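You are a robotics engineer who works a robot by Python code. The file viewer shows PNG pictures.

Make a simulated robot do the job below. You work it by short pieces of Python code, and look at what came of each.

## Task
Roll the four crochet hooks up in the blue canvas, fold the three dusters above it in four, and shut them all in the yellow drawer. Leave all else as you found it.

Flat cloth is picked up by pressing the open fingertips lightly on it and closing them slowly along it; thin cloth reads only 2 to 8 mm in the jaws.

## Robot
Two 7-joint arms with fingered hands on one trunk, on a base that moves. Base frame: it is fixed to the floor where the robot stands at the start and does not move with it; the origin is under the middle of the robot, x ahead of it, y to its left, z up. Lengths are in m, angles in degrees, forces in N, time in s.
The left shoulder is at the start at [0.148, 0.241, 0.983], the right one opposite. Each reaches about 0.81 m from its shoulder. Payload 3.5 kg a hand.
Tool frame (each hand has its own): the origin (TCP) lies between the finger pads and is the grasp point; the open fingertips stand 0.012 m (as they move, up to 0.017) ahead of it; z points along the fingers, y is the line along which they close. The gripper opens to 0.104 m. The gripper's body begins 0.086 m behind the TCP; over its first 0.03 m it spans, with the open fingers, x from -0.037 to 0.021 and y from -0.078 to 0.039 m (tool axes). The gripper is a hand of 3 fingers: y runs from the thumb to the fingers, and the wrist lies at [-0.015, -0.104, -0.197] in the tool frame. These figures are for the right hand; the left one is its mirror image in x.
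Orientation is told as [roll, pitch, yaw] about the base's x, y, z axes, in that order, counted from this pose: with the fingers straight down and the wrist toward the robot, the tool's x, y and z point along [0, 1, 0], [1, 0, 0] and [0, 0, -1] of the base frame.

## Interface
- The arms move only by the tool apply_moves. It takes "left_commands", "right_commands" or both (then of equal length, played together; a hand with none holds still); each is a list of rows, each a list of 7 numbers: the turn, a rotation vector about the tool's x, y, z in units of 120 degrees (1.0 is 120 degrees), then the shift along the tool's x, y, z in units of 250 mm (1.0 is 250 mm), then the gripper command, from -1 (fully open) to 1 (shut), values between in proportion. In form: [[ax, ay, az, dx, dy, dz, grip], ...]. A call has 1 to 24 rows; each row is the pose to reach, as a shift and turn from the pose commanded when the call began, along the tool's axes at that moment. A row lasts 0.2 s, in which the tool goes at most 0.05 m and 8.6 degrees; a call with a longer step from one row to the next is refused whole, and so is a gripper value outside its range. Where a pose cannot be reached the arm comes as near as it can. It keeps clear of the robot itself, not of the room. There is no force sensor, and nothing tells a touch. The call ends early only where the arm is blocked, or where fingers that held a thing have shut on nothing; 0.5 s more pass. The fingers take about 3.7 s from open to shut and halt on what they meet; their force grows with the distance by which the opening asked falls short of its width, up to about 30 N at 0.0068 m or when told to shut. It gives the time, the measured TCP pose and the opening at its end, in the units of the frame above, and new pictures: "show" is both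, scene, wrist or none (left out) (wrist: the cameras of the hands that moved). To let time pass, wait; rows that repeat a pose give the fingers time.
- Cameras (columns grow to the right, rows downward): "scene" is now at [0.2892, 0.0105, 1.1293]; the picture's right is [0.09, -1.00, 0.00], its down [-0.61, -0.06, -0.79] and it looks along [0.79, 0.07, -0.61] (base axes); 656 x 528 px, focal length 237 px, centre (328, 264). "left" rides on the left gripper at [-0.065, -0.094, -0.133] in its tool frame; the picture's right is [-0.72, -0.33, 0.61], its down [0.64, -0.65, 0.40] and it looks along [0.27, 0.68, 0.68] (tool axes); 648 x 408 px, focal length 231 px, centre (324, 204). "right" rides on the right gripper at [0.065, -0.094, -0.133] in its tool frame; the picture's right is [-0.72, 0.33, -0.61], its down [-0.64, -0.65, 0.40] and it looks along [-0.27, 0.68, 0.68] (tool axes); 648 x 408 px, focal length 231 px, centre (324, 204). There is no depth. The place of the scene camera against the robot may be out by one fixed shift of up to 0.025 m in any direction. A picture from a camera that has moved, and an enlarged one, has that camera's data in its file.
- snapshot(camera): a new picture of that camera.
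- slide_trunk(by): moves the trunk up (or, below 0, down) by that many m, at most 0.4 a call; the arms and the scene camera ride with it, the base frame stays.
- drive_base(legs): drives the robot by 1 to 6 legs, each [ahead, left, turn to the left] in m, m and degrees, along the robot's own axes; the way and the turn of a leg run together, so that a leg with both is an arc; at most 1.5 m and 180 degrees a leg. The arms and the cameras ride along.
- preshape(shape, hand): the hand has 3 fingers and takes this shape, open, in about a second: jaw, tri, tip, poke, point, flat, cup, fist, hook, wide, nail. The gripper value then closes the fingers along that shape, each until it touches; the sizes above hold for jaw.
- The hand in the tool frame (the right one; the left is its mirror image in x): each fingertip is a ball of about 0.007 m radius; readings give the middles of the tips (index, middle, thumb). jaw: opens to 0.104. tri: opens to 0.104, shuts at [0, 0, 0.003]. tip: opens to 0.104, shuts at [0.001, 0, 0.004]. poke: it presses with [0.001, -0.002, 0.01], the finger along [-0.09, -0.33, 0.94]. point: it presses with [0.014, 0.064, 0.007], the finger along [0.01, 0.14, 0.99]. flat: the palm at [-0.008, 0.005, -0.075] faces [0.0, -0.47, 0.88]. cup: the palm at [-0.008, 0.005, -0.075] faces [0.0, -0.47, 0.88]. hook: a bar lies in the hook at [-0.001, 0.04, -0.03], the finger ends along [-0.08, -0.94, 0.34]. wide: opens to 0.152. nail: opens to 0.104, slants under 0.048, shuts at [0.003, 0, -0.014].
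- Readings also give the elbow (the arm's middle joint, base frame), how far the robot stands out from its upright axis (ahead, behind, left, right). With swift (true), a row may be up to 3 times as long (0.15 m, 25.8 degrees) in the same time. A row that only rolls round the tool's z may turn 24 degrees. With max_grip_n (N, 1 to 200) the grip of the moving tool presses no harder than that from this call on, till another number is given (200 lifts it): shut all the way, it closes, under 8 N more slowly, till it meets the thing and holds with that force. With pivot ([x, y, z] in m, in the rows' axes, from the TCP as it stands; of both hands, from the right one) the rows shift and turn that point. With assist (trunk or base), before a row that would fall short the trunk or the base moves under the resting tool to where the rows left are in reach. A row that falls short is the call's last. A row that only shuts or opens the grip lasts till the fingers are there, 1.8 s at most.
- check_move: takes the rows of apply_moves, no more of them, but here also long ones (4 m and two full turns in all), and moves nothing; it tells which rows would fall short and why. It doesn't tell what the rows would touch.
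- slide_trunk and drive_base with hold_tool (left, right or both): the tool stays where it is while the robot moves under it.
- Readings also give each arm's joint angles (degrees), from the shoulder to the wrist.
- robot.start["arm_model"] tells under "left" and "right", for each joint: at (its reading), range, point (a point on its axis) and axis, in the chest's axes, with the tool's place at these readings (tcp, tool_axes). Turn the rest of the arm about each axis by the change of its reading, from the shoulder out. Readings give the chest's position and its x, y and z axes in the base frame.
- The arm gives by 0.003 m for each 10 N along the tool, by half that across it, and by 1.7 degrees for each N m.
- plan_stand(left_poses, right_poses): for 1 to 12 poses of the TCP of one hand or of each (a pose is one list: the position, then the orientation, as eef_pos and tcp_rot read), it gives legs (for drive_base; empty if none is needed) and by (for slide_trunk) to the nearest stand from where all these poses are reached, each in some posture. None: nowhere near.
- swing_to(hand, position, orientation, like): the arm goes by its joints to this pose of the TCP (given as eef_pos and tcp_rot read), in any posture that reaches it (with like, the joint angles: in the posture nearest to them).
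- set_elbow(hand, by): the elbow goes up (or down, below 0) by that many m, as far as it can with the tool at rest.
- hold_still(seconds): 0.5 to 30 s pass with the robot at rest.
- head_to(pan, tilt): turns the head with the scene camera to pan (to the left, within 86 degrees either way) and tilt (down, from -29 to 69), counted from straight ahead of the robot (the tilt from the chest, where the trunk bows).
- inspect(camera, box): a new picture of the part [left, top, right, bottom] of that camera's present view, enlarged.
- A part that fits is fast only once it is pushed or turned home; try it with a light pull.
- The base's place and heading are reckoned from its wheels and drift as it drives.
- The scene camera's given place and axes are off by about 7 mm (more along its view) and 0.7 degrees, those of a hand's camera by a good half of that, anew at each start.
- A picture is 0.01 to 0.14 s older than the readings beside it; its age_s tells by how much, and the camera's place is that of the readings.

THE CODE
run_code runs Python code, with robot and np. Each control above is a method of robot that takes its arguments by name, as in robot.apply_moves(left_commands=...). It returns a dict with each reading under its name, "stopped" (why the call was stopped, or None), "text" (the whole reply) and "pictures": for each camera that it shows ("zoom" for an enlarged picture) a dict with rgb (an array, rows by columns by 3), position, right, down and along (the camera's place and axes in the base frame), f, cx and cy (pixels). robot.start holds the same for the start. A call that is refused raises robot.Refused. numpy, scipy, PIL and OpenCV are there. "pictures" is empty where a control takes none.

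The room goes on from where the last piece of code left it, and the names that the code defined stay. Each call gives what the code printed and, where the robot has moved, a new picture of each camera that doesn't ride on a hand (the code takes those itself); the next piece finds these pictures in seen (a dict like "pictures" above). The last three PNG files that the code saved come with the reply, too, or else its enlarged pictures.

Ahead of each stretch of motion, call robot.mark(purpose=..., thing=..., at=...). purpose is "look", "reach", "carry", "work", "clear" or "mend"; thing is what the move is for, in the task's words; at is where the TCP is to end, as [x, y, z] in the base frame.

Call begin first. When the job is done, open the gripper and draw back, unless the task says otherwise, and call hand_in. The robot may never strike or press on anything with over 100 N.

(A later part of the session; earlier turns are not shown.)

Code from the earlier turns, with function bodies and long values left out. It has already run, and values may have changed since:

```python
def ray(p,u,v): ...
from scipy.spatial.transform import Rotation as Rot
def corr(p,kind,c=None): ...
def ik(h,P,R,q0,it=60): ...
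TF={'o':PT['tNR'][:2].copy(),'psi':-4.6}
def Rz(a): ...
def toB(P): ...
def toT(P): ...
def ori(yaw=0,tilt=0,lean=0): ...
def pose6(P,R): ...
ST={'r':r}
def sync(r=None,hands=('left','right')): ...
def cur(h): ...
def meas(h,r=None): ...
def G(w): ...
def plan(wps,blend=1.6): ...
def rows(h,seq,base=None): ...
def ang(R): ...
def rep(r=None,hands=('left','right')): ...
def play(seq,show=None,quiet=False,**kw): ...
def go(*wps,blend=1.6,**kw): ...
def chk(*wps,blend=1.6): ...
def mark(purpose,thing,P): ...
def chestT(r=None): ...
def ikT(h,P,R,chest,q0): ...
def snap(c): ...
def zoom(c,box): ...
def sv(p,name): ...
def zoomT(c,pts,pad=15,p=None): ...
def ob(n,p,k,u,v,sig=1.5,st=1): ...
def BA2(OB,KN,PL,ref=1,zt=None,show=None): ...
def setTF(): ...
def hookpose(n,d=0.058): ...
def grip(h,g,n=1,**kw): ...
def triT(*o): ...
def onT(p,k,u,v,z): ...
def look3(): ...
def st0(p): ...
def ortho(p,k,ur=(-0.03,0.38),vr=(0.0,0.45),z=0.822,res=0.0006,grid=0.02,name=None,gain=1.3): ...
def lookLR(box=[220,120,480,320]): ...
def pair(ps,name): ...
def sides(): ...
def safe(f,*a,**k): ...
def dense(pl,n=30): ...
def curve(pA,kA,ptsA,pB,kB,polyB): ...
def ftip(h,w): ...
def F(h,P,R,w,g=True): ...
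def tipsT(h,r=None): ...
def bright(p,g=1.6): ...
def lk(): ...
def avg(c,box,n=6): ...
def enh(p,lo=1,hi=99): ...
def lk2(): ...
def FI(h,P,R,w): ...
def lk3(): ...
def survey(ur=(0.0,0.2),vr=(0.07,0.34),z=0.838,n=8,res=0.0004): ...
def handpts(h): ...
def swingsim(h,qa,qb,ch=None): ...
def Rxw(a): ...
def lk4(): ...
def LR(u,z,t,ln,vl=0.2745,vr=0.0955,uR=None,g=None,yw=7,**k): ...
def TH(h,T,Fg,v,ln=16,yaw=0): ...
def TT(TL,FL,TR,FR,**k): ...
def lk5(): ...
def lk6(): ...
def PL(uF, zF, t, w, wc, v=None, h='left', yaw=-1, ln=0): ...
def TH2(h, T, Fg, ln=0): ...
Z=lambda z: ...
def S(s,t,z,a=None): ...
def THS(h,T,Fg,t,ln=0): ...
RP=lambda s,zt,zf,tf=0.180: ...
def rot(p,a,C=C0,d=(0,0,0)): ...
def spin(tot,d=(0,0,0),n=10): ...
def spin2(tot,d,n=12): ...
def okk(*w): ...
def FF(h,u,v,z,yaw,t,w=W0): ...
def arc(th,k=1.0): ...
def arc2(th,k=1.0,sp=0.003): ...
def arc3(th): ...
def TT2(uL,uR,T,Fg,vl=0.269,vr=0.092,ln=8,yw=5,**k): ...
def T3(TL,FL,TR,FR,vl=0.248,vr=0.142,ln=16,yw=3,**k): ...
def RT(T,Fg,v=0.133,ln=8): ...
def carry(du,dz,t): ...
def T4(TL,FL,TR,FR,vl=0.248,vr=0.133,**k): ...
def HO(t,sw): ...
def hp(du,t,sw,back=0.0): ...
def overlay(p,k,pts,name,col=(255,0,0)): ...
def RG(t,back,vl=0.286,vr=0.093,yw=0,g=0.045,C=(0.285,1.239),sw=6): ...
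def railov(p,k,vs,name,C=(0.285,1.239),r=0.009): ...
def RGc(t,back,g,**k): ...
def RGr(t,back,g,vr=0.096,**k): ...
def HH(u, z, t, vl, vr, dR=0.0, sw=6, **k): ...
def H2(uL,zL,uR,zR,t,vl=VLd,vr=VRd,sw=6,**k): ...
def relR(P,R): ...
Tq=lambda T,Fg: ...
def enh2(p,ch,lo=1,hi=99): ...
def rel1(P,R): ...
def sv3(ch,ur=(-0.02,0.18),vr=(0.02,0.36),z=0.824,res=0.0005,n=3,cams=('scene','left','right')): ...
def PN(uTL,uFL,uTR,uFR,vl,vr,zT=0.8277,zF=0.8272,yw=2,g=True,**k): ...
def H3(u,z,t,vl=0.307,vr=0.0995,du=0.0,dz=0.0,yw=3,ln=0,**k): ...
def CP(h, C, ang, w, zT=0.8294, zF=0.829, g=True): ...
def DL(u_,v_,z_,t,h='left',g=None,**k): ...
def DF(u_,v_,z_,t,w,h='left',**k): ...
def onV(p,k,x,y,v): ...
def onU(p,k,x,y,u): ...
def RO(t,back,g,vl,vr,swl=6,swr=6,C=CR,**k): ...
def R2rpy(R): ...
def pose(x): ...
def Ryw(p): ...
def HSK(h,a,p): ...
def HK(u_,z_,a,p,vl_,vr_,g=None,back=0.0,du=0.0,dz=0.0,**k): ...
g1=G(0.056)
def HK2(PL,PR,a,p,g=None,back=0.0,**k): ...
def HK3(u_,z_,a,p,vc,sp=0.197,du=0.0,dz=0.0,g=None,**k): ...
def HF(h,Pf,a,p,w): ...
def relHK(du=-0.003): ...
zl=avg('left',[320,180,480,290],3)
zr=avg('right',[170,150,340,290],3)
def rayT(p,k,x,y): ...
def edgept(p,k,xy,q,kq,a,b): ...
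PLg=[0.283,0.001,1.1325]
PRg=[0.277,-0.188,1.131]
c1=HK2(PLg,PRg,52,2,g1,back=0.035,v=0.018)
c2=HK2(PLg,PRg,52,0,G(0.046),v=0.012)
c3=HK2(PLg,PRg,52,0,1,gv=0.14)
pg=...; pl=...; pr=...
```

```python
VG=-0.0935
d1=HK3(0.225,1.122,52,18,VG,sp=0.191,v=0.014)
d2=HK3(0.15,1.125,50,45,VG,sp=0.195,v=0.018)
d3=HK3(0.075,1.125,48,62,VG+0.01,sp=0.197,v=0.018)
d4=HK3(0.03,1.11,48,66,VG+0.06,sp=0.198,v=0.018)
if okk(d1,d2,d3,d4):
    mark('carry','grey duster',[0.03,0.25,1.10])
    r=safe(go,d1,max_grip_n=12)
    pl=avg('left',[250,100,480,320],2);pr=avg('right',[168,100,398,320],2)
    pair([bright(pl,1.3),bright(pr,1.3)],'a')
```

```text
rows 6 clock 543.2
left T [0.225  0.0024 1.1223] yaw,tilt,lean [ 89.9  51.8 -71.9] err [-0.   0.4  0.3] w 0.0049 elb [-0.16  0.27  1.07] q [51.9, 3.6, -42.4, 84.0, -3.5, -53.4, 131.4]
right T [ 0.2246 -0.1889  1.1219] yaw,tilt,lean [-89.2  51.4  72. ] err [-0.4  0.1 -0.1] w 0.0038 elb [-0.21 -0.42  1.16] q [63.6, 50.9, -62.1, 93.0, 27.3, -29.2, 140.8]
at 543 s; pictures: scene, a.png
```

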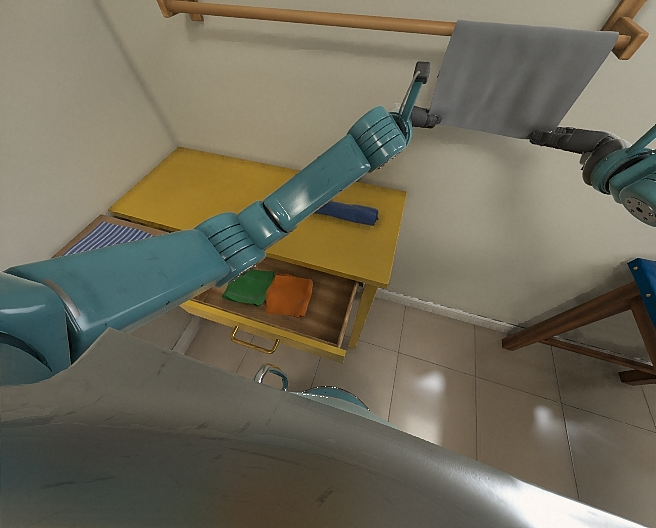

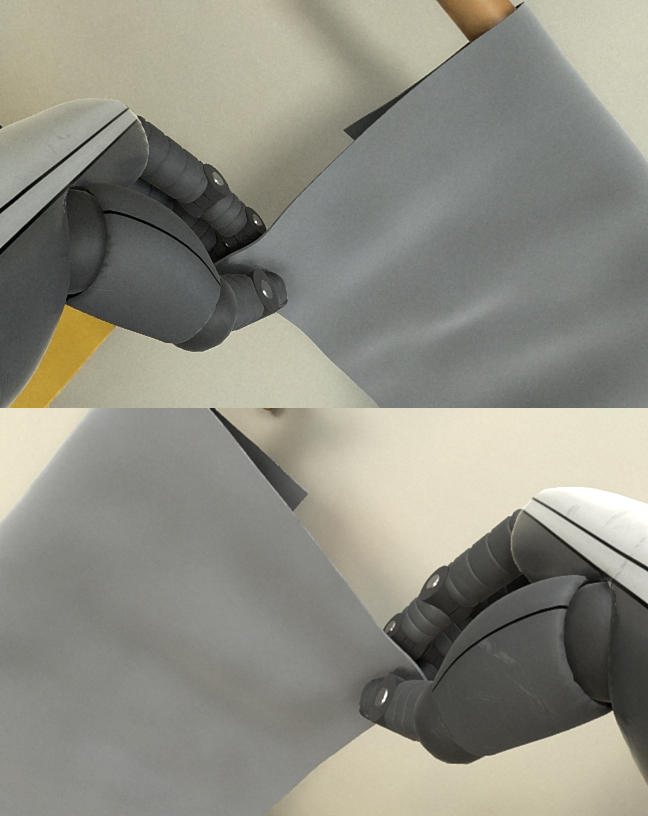

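```python
d4=HK3(0.035,1.115,48,66,VG+0.045,sp=0.198,v=0.018)
d5=HK3(0.015,1.10,48,68,0.022,sp=0.198,v=0.018)
if okk(d2,d3,d4,d5):
    r=safe(go,d2,d3,d4,d5,max_grip_n=12)
    if not r['stopped']:
        r=robot.drive_base(legs=[[0,0.14,0]]);ST['r']=r;sync();print(r['stopped'],r['robot x, y, heading'],chestT()[0]);rep()
    pts=[[0,0,0.82],[0.371,0,0.82],[0.371,0.917,0.82],[0,0.917,0.82],[0,0.3,0.82],[0,0.6,0.82]]
    for i in range(3): pz=zoom('scene',[280,140,500,320])
    overlay(bright(pz),'scene',pts,'a')
```

```text
rows 18 clock 547.6
left T [0.0147 0.1211 1.1   ] yaw,tilt,lean [ 89.6  48.  -22.1] err [-0.3  0.1 -0. ] w 0.0046 elb [-0.16  0.42  1.14] q [64.0, 33.2, -47.6, 122.7, 59.8, -105.5, 156.3]
right T [ 0.0147 -0.077   1.1   ] yaw,tilt,lean [-90.3  48.2  22.1] err [-0.3 -0.  -0. ] w 0.0019 elb [-0.18 -0.41  1.23] q [83.6, 47.0, -71.0, 123.5, 71.4, -86.1, 161.5]
None [0.1685, -0.0007, -5.0] [-0.4172  0.1787  1.2633]
left T [0.0152 0.2663 1.1002] yaw,tilt,lean [ 89.9  48.  -22.1] err [0. 0. 0.] w 0.0046 elb [-0.16  0.57  1.14] q [64.0, 33.2, -47.7, 122.6, 59.7, -105.4, 156.3]
right T [0.016  0.0684 1.1001] yaw,tilt,lean [-90.   48.2  22.1] err [0. 0. 0.] w 0.0019 elb [-0.17 -0.26  1.23] q [83.5, 46.9, -71.0, 123.4, 71.3, -86.0, 161.4]
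at 550 s; pictures: scene, a.png
```

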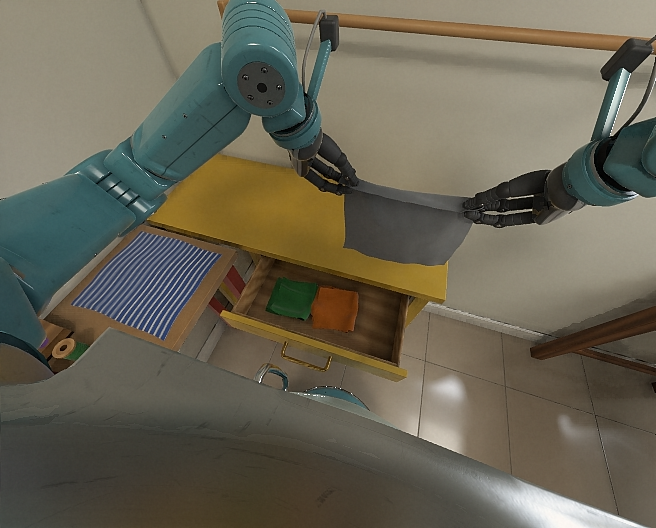

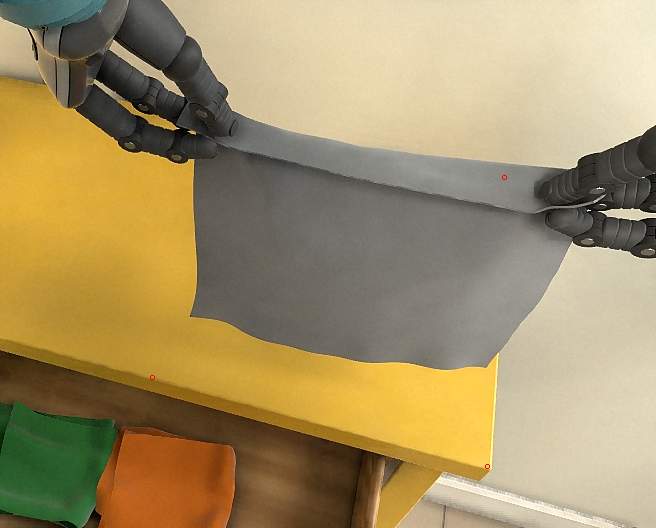

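```python
pz=avg('scene',[280,140,500,320],2)
for nm,xy in dict(L=(190,316),R=(486,367),M=(345,360)).items():
    print(nm,[onT(pz,'scene',*xy,z).round(3) for z in (0.86,0.875,0.89,0.905)])
print(onT(pz,'scene',491,467,0.82),onT(pz,'scene',152,378,0.82))
sv(bright(pz),'a')
```

```text
L [array([0.049, 0.28 , 0.86 ]), array([0.038, 0.278, 0.875]), array([0.028, 0.275, 0.89 ]), array([0.017, 0.273, 0.905])]
R [array([0.073, 0.021, 0.86 ]), array([0.061, 0.026, 0.875]), array([0.05 , 0.031, 0.89 ]), array([0.038, 0.037, 0.905])]
M [array([0.044, 0.138, 0.86 ]), array([0.033, 0.14 , 0.875]), array([0.022, 0.142, 0.89 ]), array([0.012, 0.144, 0.905])]
[ 0.0007 -0.0027  0.82  ] [-0.0009  0.3006  0.82  ]
at 550 s; pictures: a.png
```

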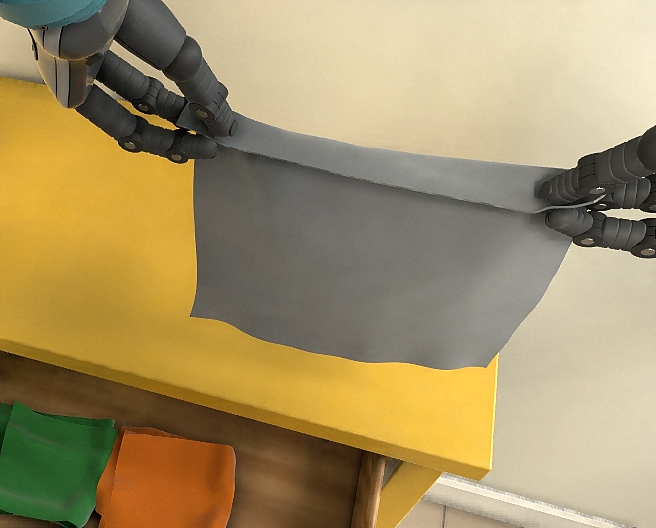

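```python
VC=0.17
e1=HK3(0.004,1.056,48,70,VC,sp=0.2,dz=-0.006,du=-0.003,v=0.015)
e2=HK3(0.011,1.042,48,70,VC,sp=0.2,dz=-0.006,du=-0.003,v=0.008)
e3=HK3(0.038,1.023,48,68,VC,sp=0.2,dz=-0.006,du=-0.003,v=0.01)
e4=HK3(0.134,0.928,48,55,VC,sp=0.2,dz=-0.004,du=-0.002,v=0.014)
e5=HK3(0.108,0.906,47,65,VC,sp=0.2,dz=-0.002,v=0.012)
e6=HK3(0.04,0.846,45,84,VC,v=0.012)
if okk(e1,e2,e3,e4,e5,e6):
    mark('work','grey duster',e6['L'][0])
    r=safe(go,e1,e2,e3,e4,e5,max_grip_n=12)
    po=avg('scene',[315,190,475,318],3);sv(bright(po,1.8),'a')
    pl=snap('left');pr=snap('right');pair([bright(pl,1.3),bright(pr,1.3)],'b')
```

```text
rows 23 clock 555.4
left T [0.1079 0.2702 0.9064] yaw,tilt,lean [ 90.   46.8 -24.9] err [-0.1  0.2  0.4] w 0.0046 elb [-0.19  0.54  1.08] q [49.7, 28.3, -57.5, 92.2, 38.7, -73.2, 139.0]
right T [0.1073 0.0708 0.9042] yaw,tilt,lean [-89.9  47.   25.1] err [-0.7  0.8  0.2] w 0.0019 elb [-0.17 -0.22  1.14] q [66.0, 36.3, -82.0, 93.0, 49.3, -60.1, 150.0]
at 556 s; pictures: scene, a.png, b.png
```

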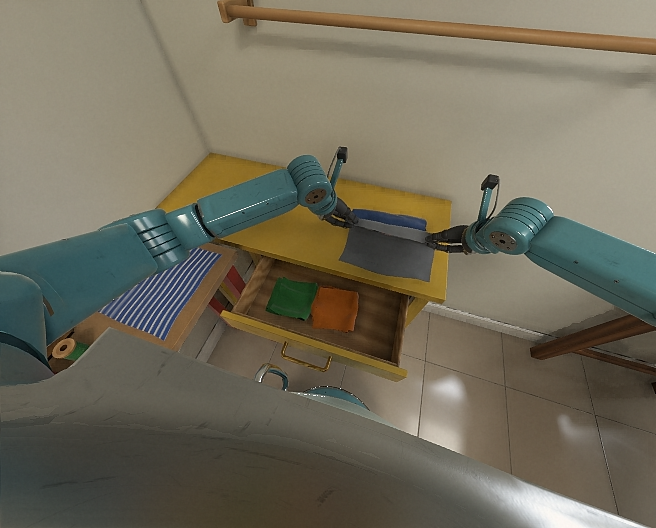

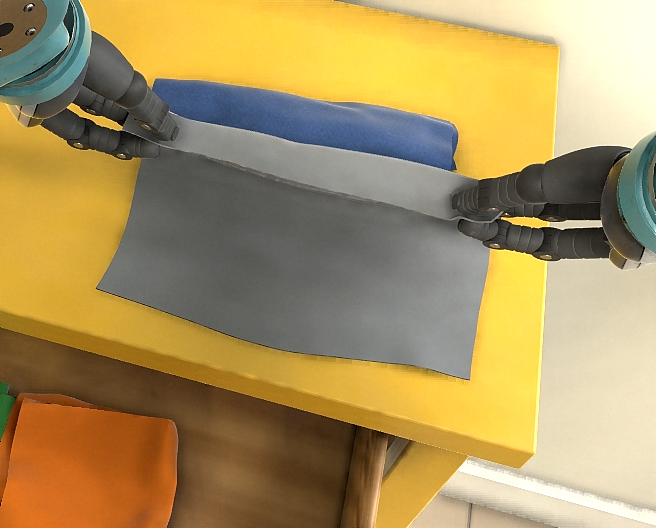

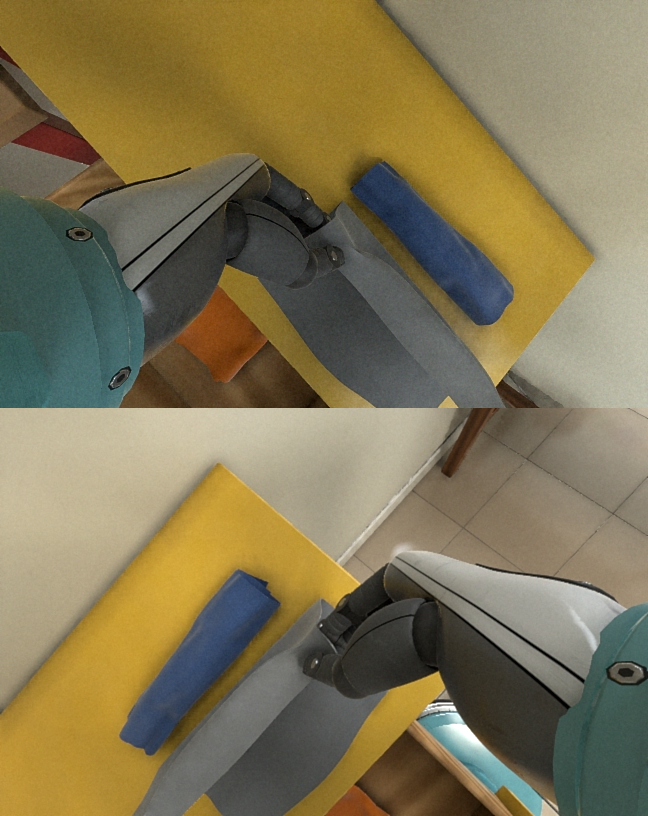

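```python
for nm,xy in dict(BL=(96,289),BR=(470,380),mid=(280,351),m2=(410,366),Lside=(132,205),Rside=(487,265)).items():print(nm,onT(po,'scene',*xy,0.823).round(4))
print('held L',[onT(po,'scene',122,127,z).round(3) for z in (0.905,0.915)],'held R',[onT(po,'scene',500,218,z).round(3) for z in (0.905,0.915)])
print('held edge',[onT(po,'scene',*xy,0.898).round(3) for xy in [(185,151),(310,188),(445,220)]])
```

```text
BL [0.0316 0.2864 0.823 ]
BR [0.036  0.0402 0.823 ]
mid [0.021  0.1591 0.823 ]
m2 [0.0349 0.0776 0.823 ]
Lside [0.1084 0.282  0.823 ]
Rside [0.1303 0.0366 0.823 ]
held L [array([0.104, 0.293, 0.905]), array([0.095, 0.291, 0.915])] held R [array([0.1  , 0.056, 0.905]), array([0.091, 0.059, 0.915])]
held edge [array([0.102, 0.25 , 0.898]), array([0.096, 0.168, 0.898]), array([0.095, 0.086, 0.898])]
at 556 s; pictures: none, as the robot has not moved
```

```python
f1=HK2([0.080,0.268,0.888],[0.084,0.067,0.888],47,73,v=0.012)
f2=HK2([0.054,0.267,0.867],[0.060,0.064,0.867],46,80,v=0.01)
f3=HK2([0.047,0.267,0.846],[0.053,0.064,0.846],45,84,v=0.007)
if okk(f1,f2,f3):
    r=safe(go,f1,f2,f3,max_grip_n=12)
    ps3=sv3(None,ur=(-0.02,0.18),vr=(0.0,0.33),z=0.825)
    sv(bright(ps3[0],1.8),'a')
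```

```text
rows 11 clock 558.2
left T [0.0472 0.2675 0.8456] yaw,tilt,lean [89.9 45.  -6.1] err [ 0.2  0.5 -0.4] w 0.0046 elb [-0.19  0.53  1.07] q [48.4, 25.4, -59.6, 85.8, 49.6, -81.7, 137.6]
right T [0.0527 0.0655 0.8457] yaw,tilt,lean [-90.   44.8   6.1] err [-0.3  1.5 -0.3] w 0.0019 elb [-0.16 -0.2   1.13] q [64.4, 33.1, -83.9, 85.6, 64.9, -67.5, 143.5]
at 558 s; pictures: scene, c.png, a.png
```

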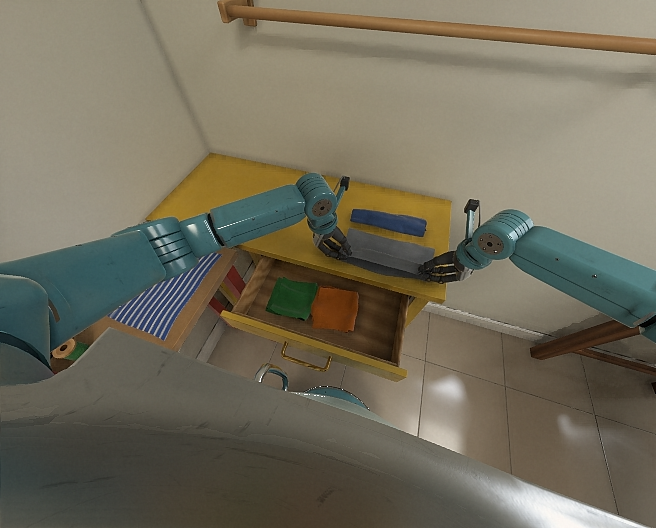

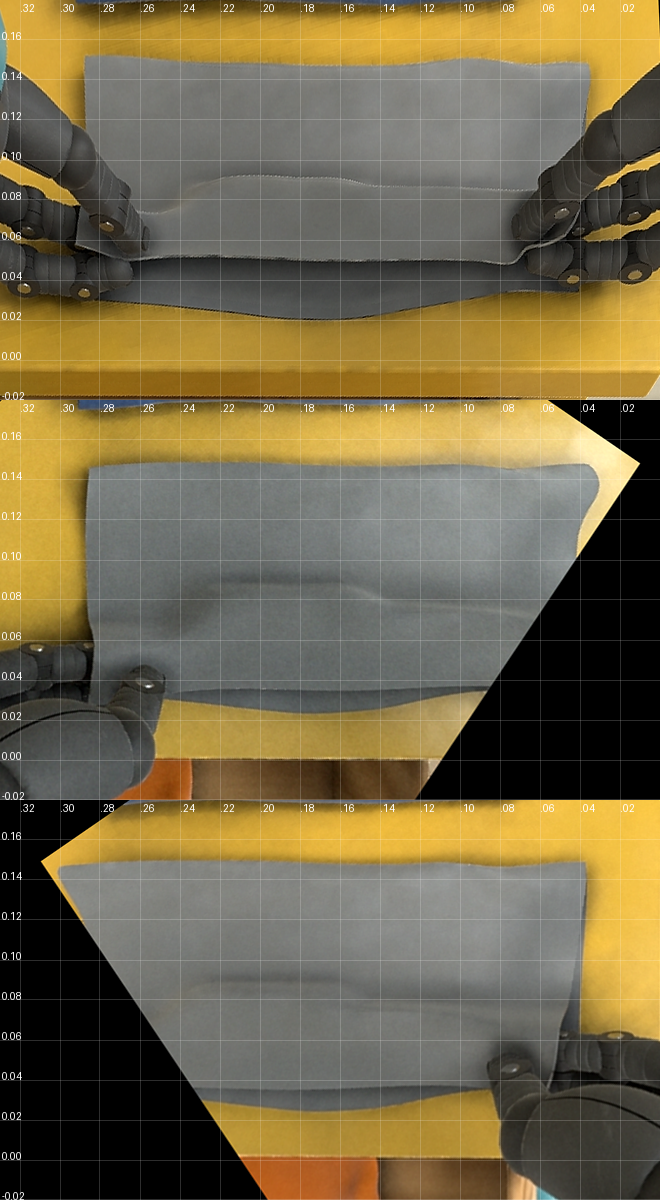

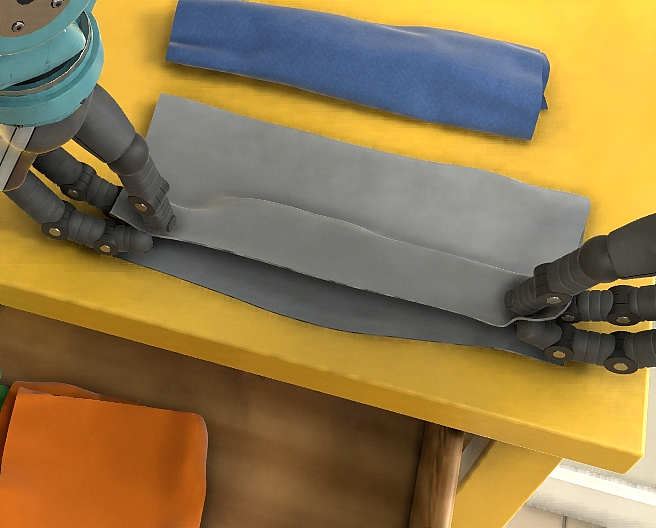

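```python
w_=relHK(du=-0.003)
if okk(*w_):
    mark('clear','grey duster',w_[-1]['L'][0])
    r=safe(go,*w_,max_grip_n=12)
    ps3=sv3(None,ur=(-0.02,0.18),vr=(0.0,0.33),z=0.825)
    sv(bright(ps3[0],1.8),'a')
```

```text
rows 10 clock 560.7
left T [0.043  0.3054 0.8828] yaw,tilt,lean [89.8 35.  -6.1] err [-0.2  1.  -0.2] w 0.0296 elb [-0.18  0.54  1.09] q [53.4, 28.6, -61.6, 92.9, 48.4, -94.0, 142.6]
right T [0.0491 0.0271 0.8831] yaw,tilt,lean [-90.1  34.8   6.2] err [-0.1  0.6  0.1] w 0.0293 elb [-0.16 -0.22  1.16] q [70.8, 36.1, -86.2, 92.7, 63.5, -79.1, 148.9]
at 561 s; pictures: scene, c.png, a.png
```

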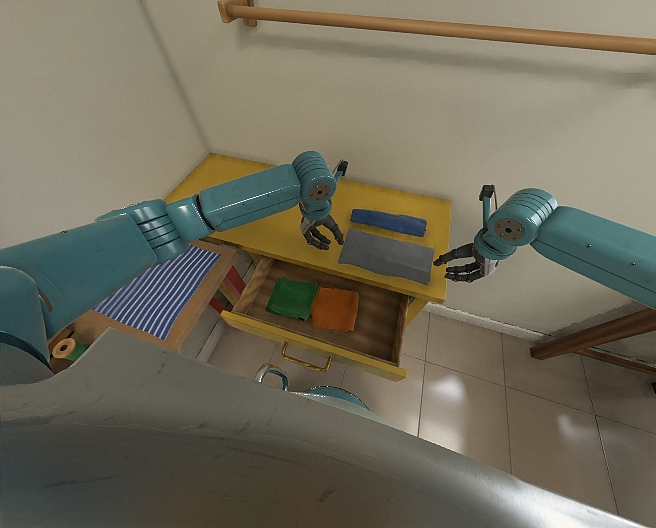

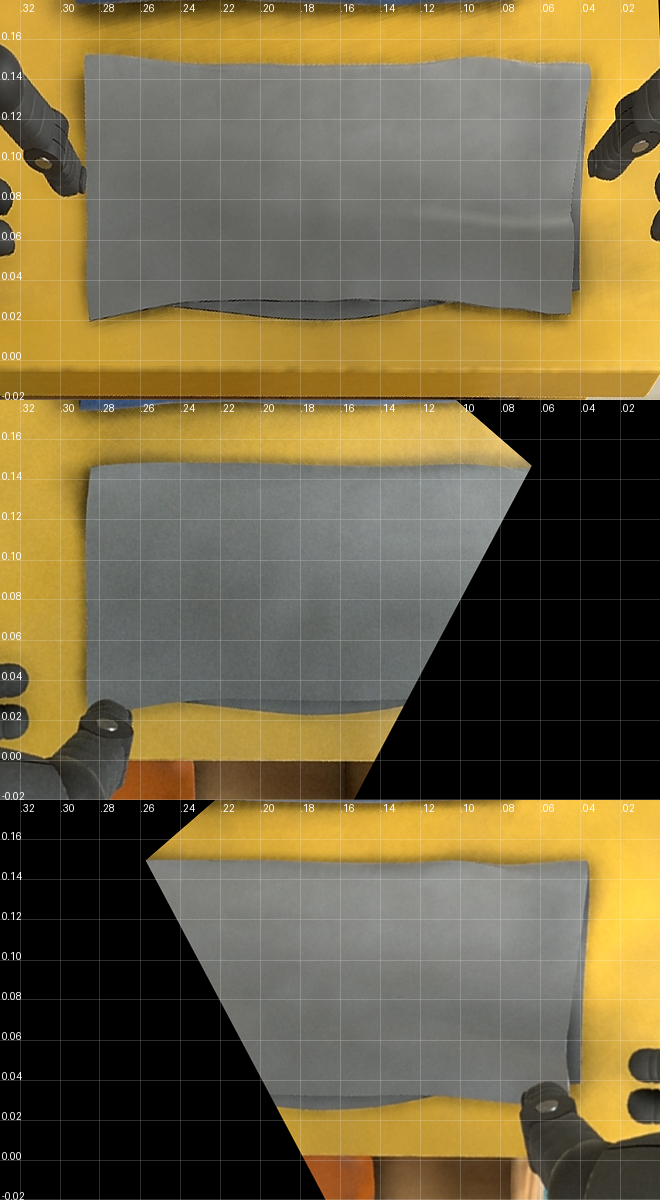

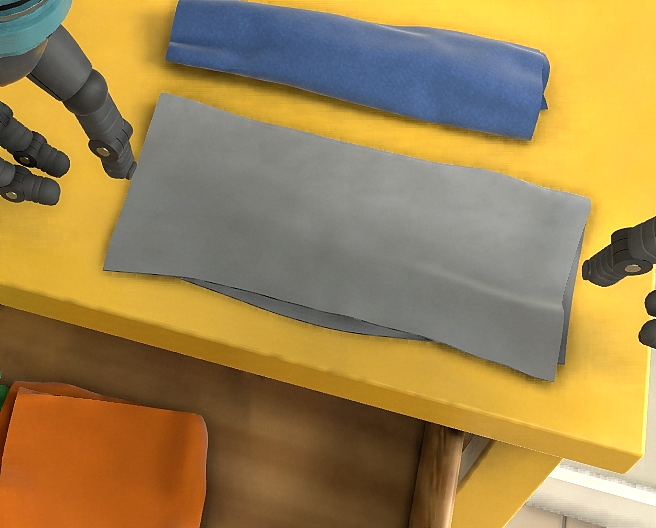

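```python
ps=avg('scene',[225,245,420,385],4);sv(bright(ps,1.8),'a')
ortho(bright(ps,1.6),'scene',ur=(-0.21,0.04),vr=(0.05,0.54),z=0.710,res=0.0006,name='b',gain=1)
pb=avg('scene',[340,190,440,260],4);ortho(bright(pb,1.6),'scene',ur=(0.14,0.28),vr=(0.04,0.33),z=0.832,res=0.0004,name='c',gain=1)
```

```text
at 561 s; pictures: a.png, b.png, c.png
```

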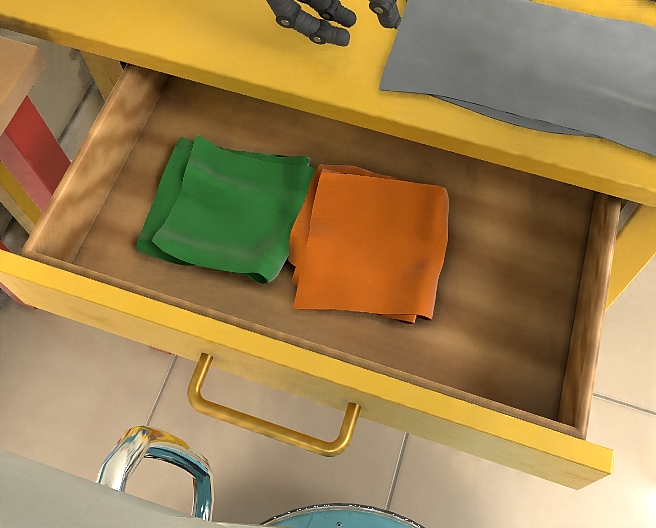

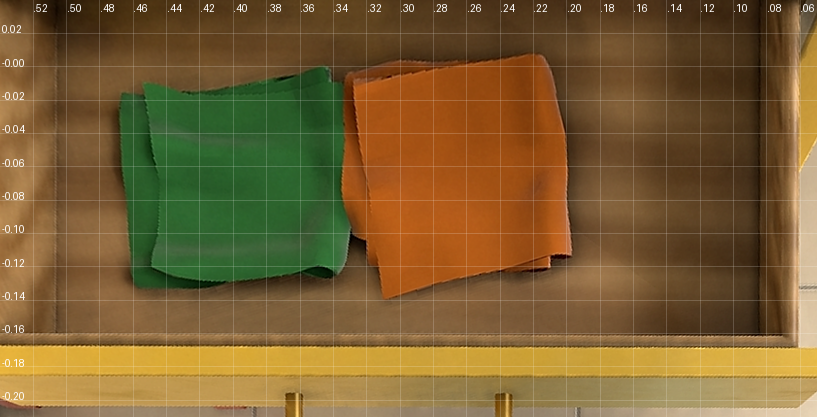

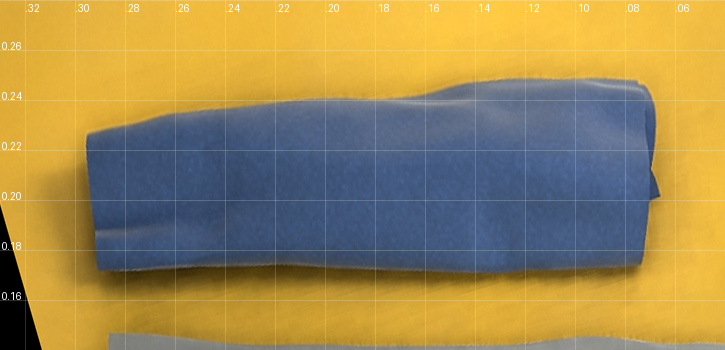

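```python
LN=24
def NG(T,Fg,dzT=0.0,dzF=0.0,z=0.718):
    return TH2('left',(T[0],T[1],z+dzT),(Fg[0]+0.01,Fg[1],z+0.0045+dzF),ln=LN)
T0=np.array([-0.057,0.293]);F0=np.array([-0.063,0.398])
Cg=(0.087,0.165);AG=-0.5
a=NG(T0,F0,z=0.732);print(a[0],ang(a[1]),a[2])
n1=dict(L=(np.array([-0.045,0.335,0.885]),NG(T0,F0)[1]@Rot.from_euler('x',0).as_matrix(),G(0.06)),R=([0.06,0.06,0.92],ori(-15,0),G(0.045)),w=8.2)
n2=dict(L=(a[0]+[-0.02,0,0.065],a[1],G(0.085)),R=([0.08,0.12,0.905],ori(40,0),G(0.055)),w=8.2)
n3=dict(L=a,R=CP('right',Cg,AG,0.058,0.856,0.8556),w=8.2)
n4=dict(L=NG(T0,F0,z=0.7195),v=0.004)
n5=dict(L=NG(T0+[0.035,0.024],F0+[0.035,0.033]))
if okk(n1,n2,n3,n4,n5):
    mark('reach','folded dusters',n4['L'][0])
    r=safe(go,n1,n2,n3,n4,max_grip_n=12);print(tipsT('left').round(4))
    pl=snap('left');ps=avg('scene',[235,250,375,360],3);sv(bright(pl,1.6),'a');sv(bright(ps,1.8),'b')
```

```text
[-0.0574  0.3456  0.7375] [ 87.8  -3.2 -24. ] -0.7440684463241298
29 left hand would fall short: row 8, 9, 10, 11, 12, 13, 14, 15, 16 (row 8: joint 6, 7 at its end (1 is at the shoulder); short by 0.02 m and 8.0 degrees; another posture of the arm reaches the last pose; with assist the robot looks for a place from which the rows are in reach)
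left fingertips at the last pose, as now bent (base frame): [[0.618, 0.179, 0.723], [0.603, 0.181, 0.716], [0.608, 0.136, 0.72]]
right fingertips at the last pose, as now bent (base frame): [[0.696, -0.038, 0.855], [0.713, -0.039, 0.855], [0.698, -0.083, 0.856]]
at 561 s; pictures: scene
```

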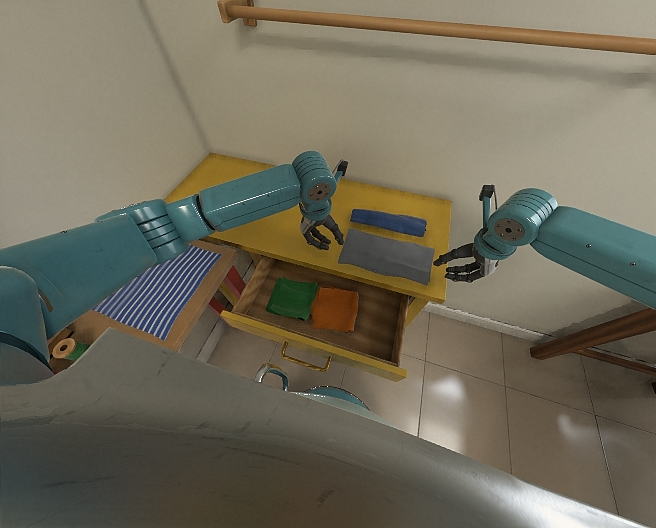

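```python
def tl(R,t):return R@Rot.from_euler('x',t,degrees=True).as_matrix()
print(ang(tl(a[1],20)))
for t1,t2,ln_ in [(25,14,24),(30,20,24),(30,20,32)]:
    LN=ln_;a=NG(T0,F0,z=0.732)
    n1['L']=(np.array([-0.045,0.335,0.875]),tl(a[1],t1),G(0.06));n2['L']=(a[0]+[-0.02,0,0.05],tl(a[1],t2),G(0.085));n3['L']=a
    n4=dict(L=NG(T0,F0,z=0.7195),v=0.004);n5=dict(L=NG(T0+[0.035,0.024],F0+[0.035,0.033]))
    print(t1,t2,ln_,okk(n1,n2,n3,n4,n5))
```

```text
[ 87.8  16.8 -24. ]
25 14 24 True
30 20 24 True
30 20 32 True
at 561 s; pictures: scene
```

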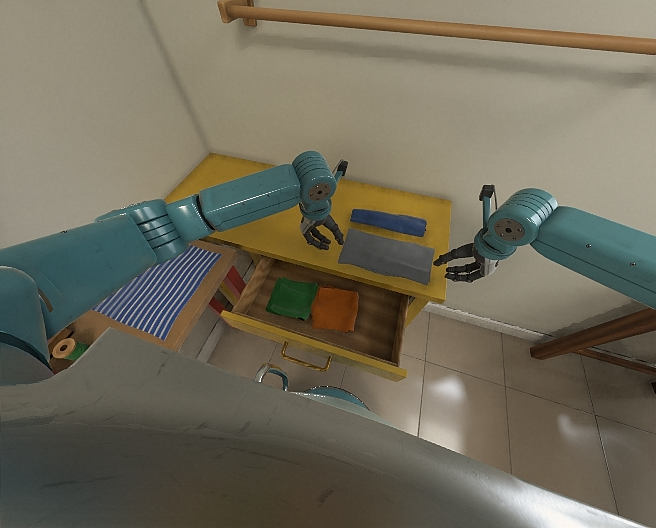

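```python
LN=25;a=NG(T0,F0,z=0.732)
n1['L']=(np.array([-0.045,0.335,0.875]),tl(a[1],28),G(0.06));n2['L']=(a[0]+[-0.02,0,0.05],tl(a[1],17),G(0.085));n3['L']=a
n4=dict(L=NG(T0,F0,z=0.7195),v=0.004);n5=dict(L=NG(T0+[0.035,0.024],F0+[0.035,0.033]))
if okk(n1,n2,n3,n4,n5):
    mark('reach','folded dusters',n4['L'][0])
    r=safe(go,n1,n2,n3,n4,max_grip_n=12);print(tipsT('left').round(4))
    pl=snap('left');ps=avg('scene',[235,250,375,360],3);sv(bright(pl,1.6),'a');sv(bright(ps,1.8),'b')
```

```text
rows 28 clock 566.9
left T [-0.0572  0.3466  0.725 ] yaw,tilt,lean [ 88.   -3.1 -25. ] err [0.4 1.  0.1] w 0.0885 elb [-0.31  0.45  0.97] q [17.9, 10.5, -59.4, 80.9, -24.1, -100.7, 152.7]
right T [0.0867 0.1654 0.8593] yaw,tilt,lean [89.6 -0.6 -0.2] err [-0.3  0.2 -0. ] w 0.0574 elb [-0.12 -0.09  1.16] q [74.8, 10.7, -95.8, 48.8, 117.8, -49.4, -68.4]
[[-0.0494  0.3987  0.7261]
 [-0.0648  0.3993  0.7192]
 [-0.0561  0.2939  0.7198]]
at 567 s; pictures: scene, a.png, b.png
```

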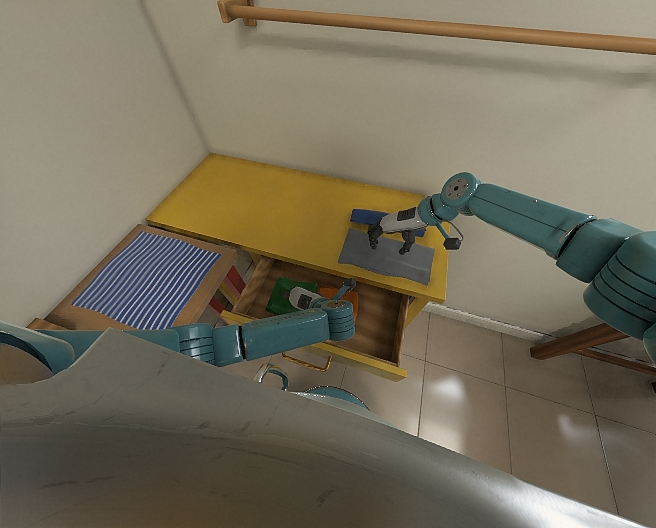

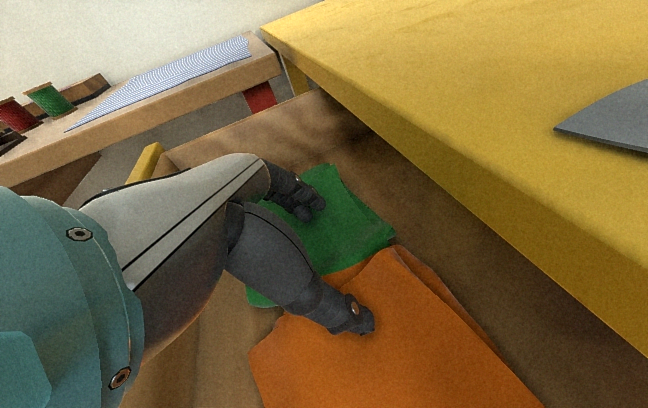

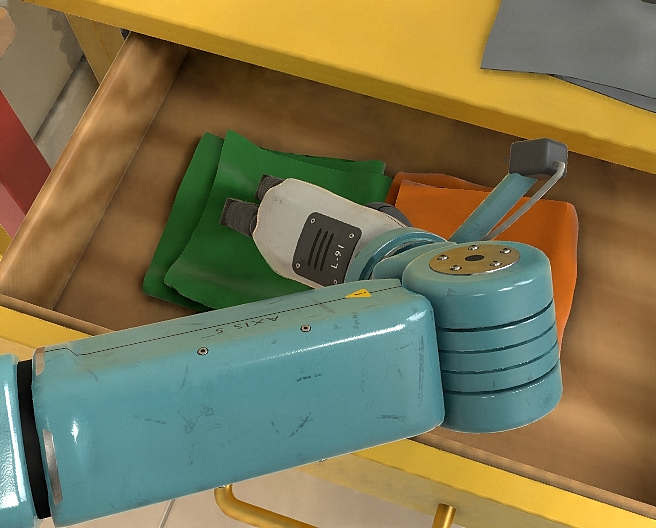

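```python
mark('work','folded dusters',n5['L'][0])
r=safe(go,dict(L=NG(T0,F0,z=0.7155),v=0.002),max_grip_n=12);print(tipsT('left').round(4),r['left_fingertips'])
pl=avg('left',[230,130,480,380],2);sv(bright(pl,1.8),'a')
```

```text
rows 4 clock 567.7
left T [-0.0572  0.3464  0.7234] yaw,tilt,lean [ 88.   -3.1 -25.1] err [0.3 0.8 2.5] w 0.0893 elb [-0.31  0.45  0.97] q [17.9, 10.3, -59.4, 80.3, -24.3, -100.3, 152.9]
[[-0.0494  0.3985  0.7246]
 [-0.0649  0.399   0.7175]
 [-0.0562  0.2937  0.7182]] [[-0.0059, 0.0522, 0.0043], [0.0111, 0.0522, 0.0041], [-0.0004, -0.0529, 0.0031]]
at 568 s; pictures: scene, a.png
```

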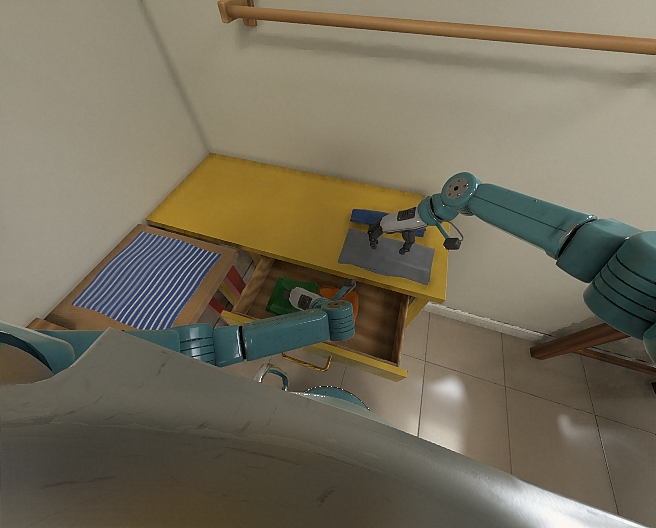

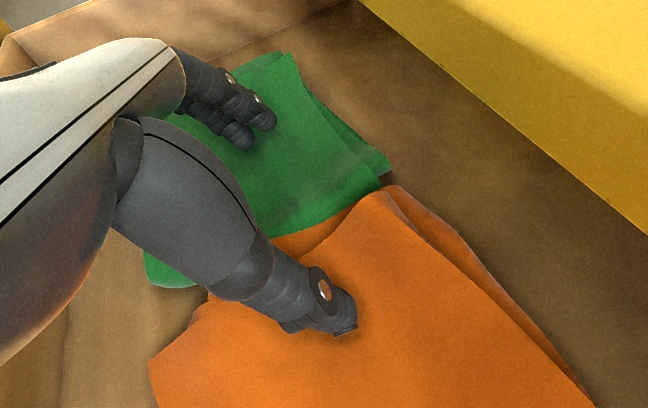

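```python
ZN=0.7163
r=safe(go,dict(L=NG(T0+[0.012,0.008],F0+[0.012,0.009],z=ZN),v=0.004),max_grip_n=12);print(tipsT('left').round(4))
pl=avg('left',[230,130,480,380],2);sv(bright(pl,1.8),'a');ps=avg('scene',[235,250,375,360],3);sv(bright(ps,1.8),'b')
```

```text
rows 6 clock 569.3
left T [-0.0459  0.3541  0.7234] yaw,tilt,lean [ 88.   -3.  -25.1] err [-0.3 -0.   1.7] w 0.0939 elb [-0.31  0.45  0.97] q [18.9, 10.9, -58.4, 79.5, -23.5, -98.9, 151.9]
[[-0.0378  0.4072  0.725 ]
 [-0.053   0.4075  0.7178]
 [-0.0448  0.2988  0.7183]]
at 569 s; pictures: scene, a.png, b.png
```

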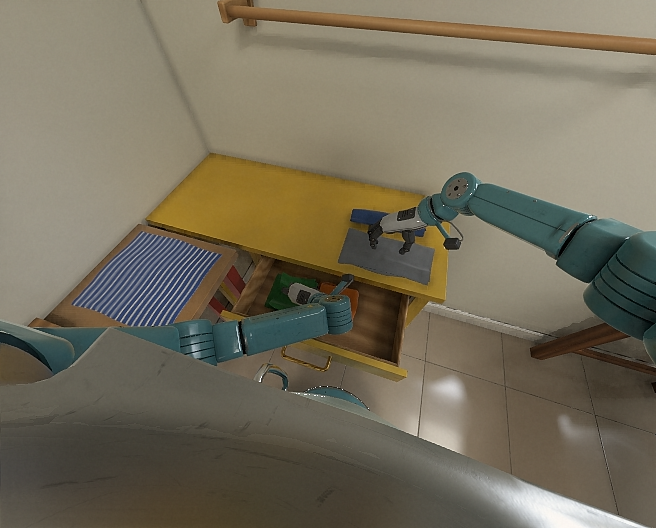

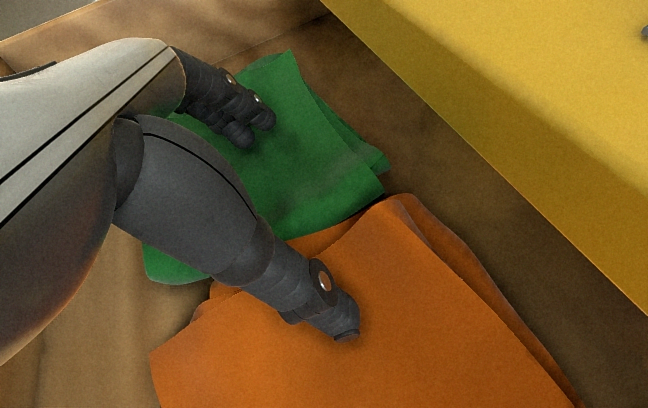

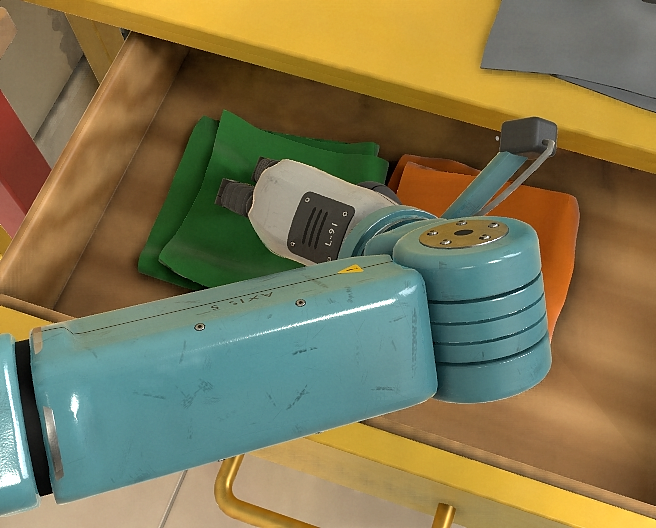

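```python
Te=T0+[0.036,0.026];Fe=F0+[0.037,0.032]
s1=dict(L=NG(Te,Fe,z=ZN),v=0.005,gv=0.04)
b=NG(Te,Fe,z=0.732)
s2=dict(L=b,v=0.006)
s3=dict(L=(b[0]+[-0.04,0.005,0.055],tl(b[1],17),G(0.085)),v=0.025)
s4=dict(L=([-0.07,0.42,0.87],ori(55,10,-12),G(0.075)),w=8.2)
s5=dict(L=([0.03,0.46,0.93],ori(0,0,-15),G(0.07)),w=8.2)
if okk(s1,s2,s3,s4,s5):
    r=safe(go,s1,max_grip_n=12)
    mark('clear','folded dusters',s5['L'][0])
    r=safe(go,s2,s3,s4,s5)
    ps=avg('scene',[225,245,420,385],4);sv(bright(ps,1.8),'a')
    ortho(bright(ps,1.6),'scene',ur=(-0.21,0.06),vr=(0.05,0.54),z=0.712,res=0.0006,name='b',gain=1)
```

```text
rows 8 clock 571.5
left T [-0.0212  0.3745  0.7233] yaw,tilt,lean [ 87.5  -3.1 -25.2] err [-0.2 -0.2  1.6] w 0.0954 elb [-0.3   0.46  0.98] q [21.0, 12.3, -56.4, 77.4, -21.9, -95.4, 149.8]
rows 18 clock 575.6
left T [0.03   0.4606 0.9308] yaw,tilt,lean [ -0.1  -0.2 -15. ] err [0.  0.6 0.8] w 0.0695 elb [-0.3   0.68  1.14] q [35.7, 64.7, -46.8, 112.9, 47.7, -50.3, 51.5]
at 576 s; pictures: scene, a.png, b.png
```

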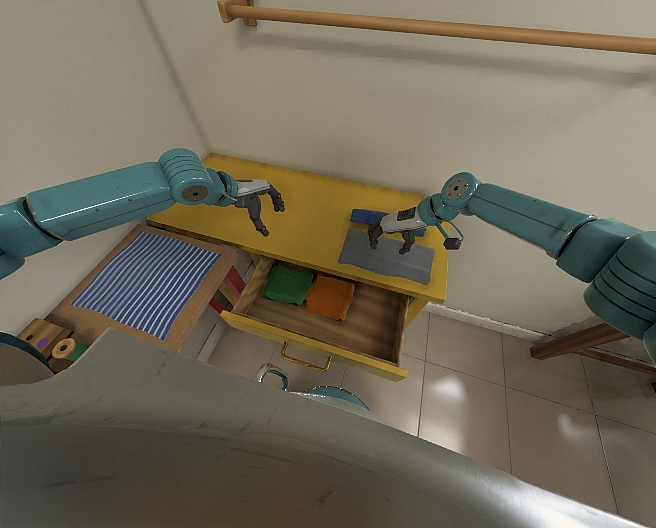

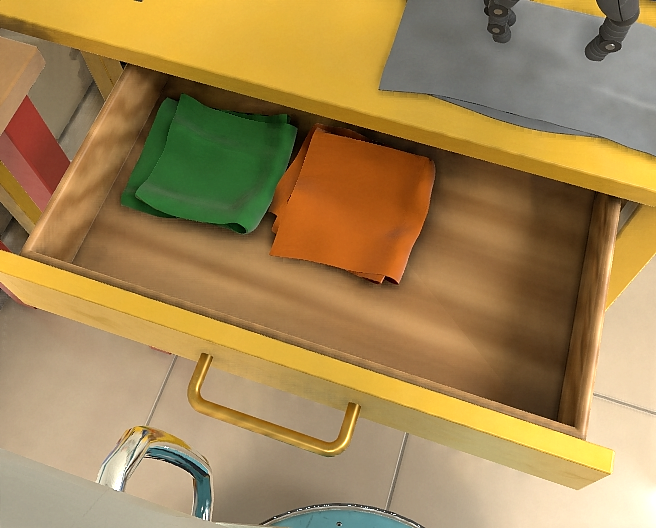

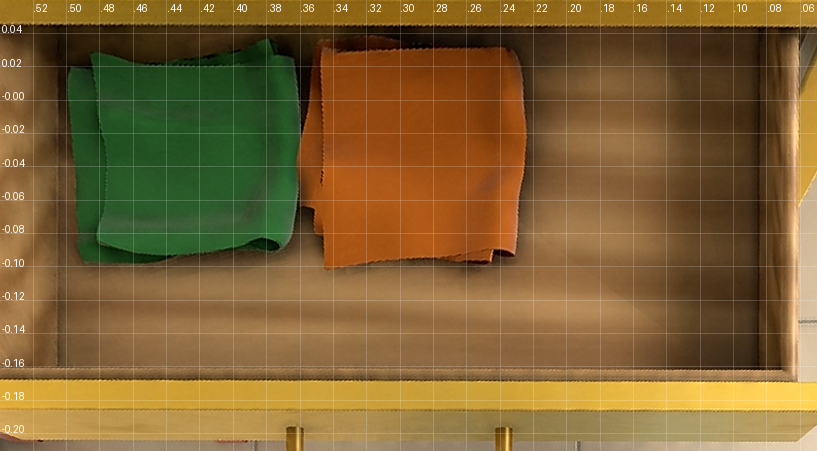

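```python
Cg=(0.087,0.1665)
h2=dict(R=CP('right',Cg,AG,0.058,0.836,0.8356),v=0.012)
h3=dict(R=CP('right',Cg,AG,0.058,0.8264,0.826),v=0.004)
h4=dict(R=CP('right',Cg,AG,0.02,0.8264,0.826),gv=0.06)
if okk(h2,h3,h4):
    mark('reach','grey duster',h3['R'][0])
    r=safe(go,h2,h3,max_grip_n=12);print(tipsT('right').round(4))
    r=safe(go,h4,max_grip_n=12);print(tipsT('right').round(4))
    po=avg('scene',[325,195,465,307],3);sv(bright(po,1.8),'a')
    pr=avg('right',[148,120,428,340],2);sv(bright(pr,1.3),'b')
```

```text
rows 6 clock 577.3
right T [0.0879 0.1677 0.8329] yaw,tilt,lean [89.5 -0.5 -0.2] err [0.9 1.  3.2] w 0.0578 elb [-0.12 -0.07  1.14] q [71.2, 6.9, -93.9, 40.6, 117.9, -50.2, -73.7]
[[0.0826 0.2039 0.8291]
 [0.0991 0.2033 0.8285]
 [0.0868 0.1297 0.8298]]
rows 14 clock 583.9
right T [0.0874 0.1684 0.8322] yaw,tilt,lean [89.6 -1.1 -0.2] err [0.4 1.7 2.5] w 0.016 elb [-0.12 -0.07  1.14] q [70.9, 7.0, -93.3, 40.5, 118.3, -50.3, -74.5]
[[0.0815 0.1821 0.829 ]
 [0.0982 0.1828 0.829 ]
 [0.0865 0.1587 0.8298]]
at 584 s; pictures: scene, a.png, b.png
```

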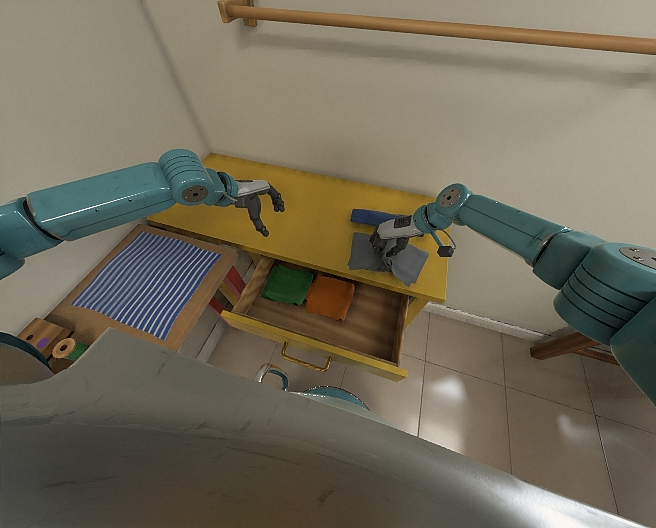

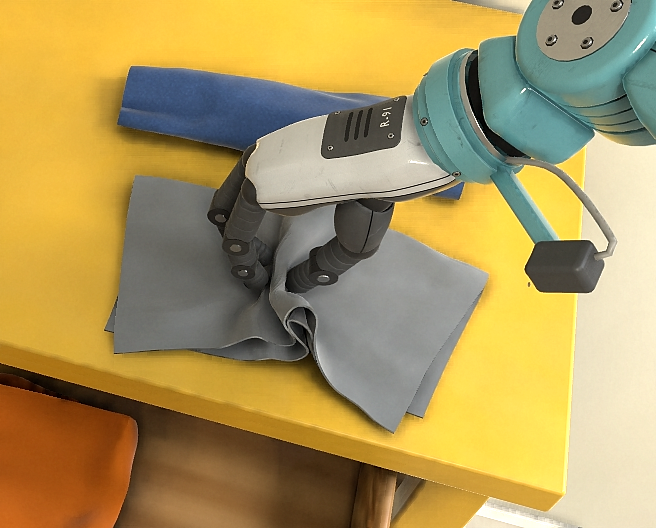

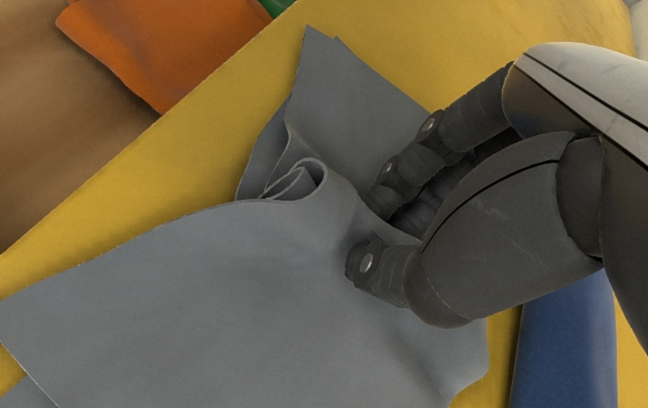

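```python
for nm,xy in dict(nl=(113,352),fl=(136,176),nr=(393,433),fr=(488,274)).items():print(nm,onT(po,'scene',*xy,0.826).round(3))
Pc,Rc,_=CP('right',Cg,AG,0.012,0.8275,0.827)
k1=dict(R=(Pc,Rc,1),gv=0.1)
k2=dict(R=(Pc+[0,0,0.02],Rc,1),v=0.004)
k3=dict(R=([0.075,0.165,0.968],Rc,1),v=0.018)
mark('work','grey duster',[0.075,0.165,0.968])
r=safe(go,k1,dict(n=1),k2,k3,max_grip_n=12)
for i in range(3):po=zoom('scene',[330,170,470,290])
sv(bright(po,1.8),'a')
pl=snap('left');pr=snap('right');pair([bright(pl,1.3),bright(pr,1.3)],'b')
```

```text
nl [0.008 0.25  0.826]
fl [0.139 0.269 0.826]
nr [0.004 0.09  0.826]
fr [0.128 0.05  0.826]
rows 18 clock 589.0
right T [0.0746 0.1655 0.968 ] yaw,tilt,lean [89.5 -0.9 -0.1] err [-0.4  0.5 -0. ] w 0.0042 elb [-0.11 -0.13  1.22] q [87.4, 19.5, -96.8, 69.5, 115.9, -51.4, -51.8]
at 590 s; pictures: scene, a.png, b.png
```

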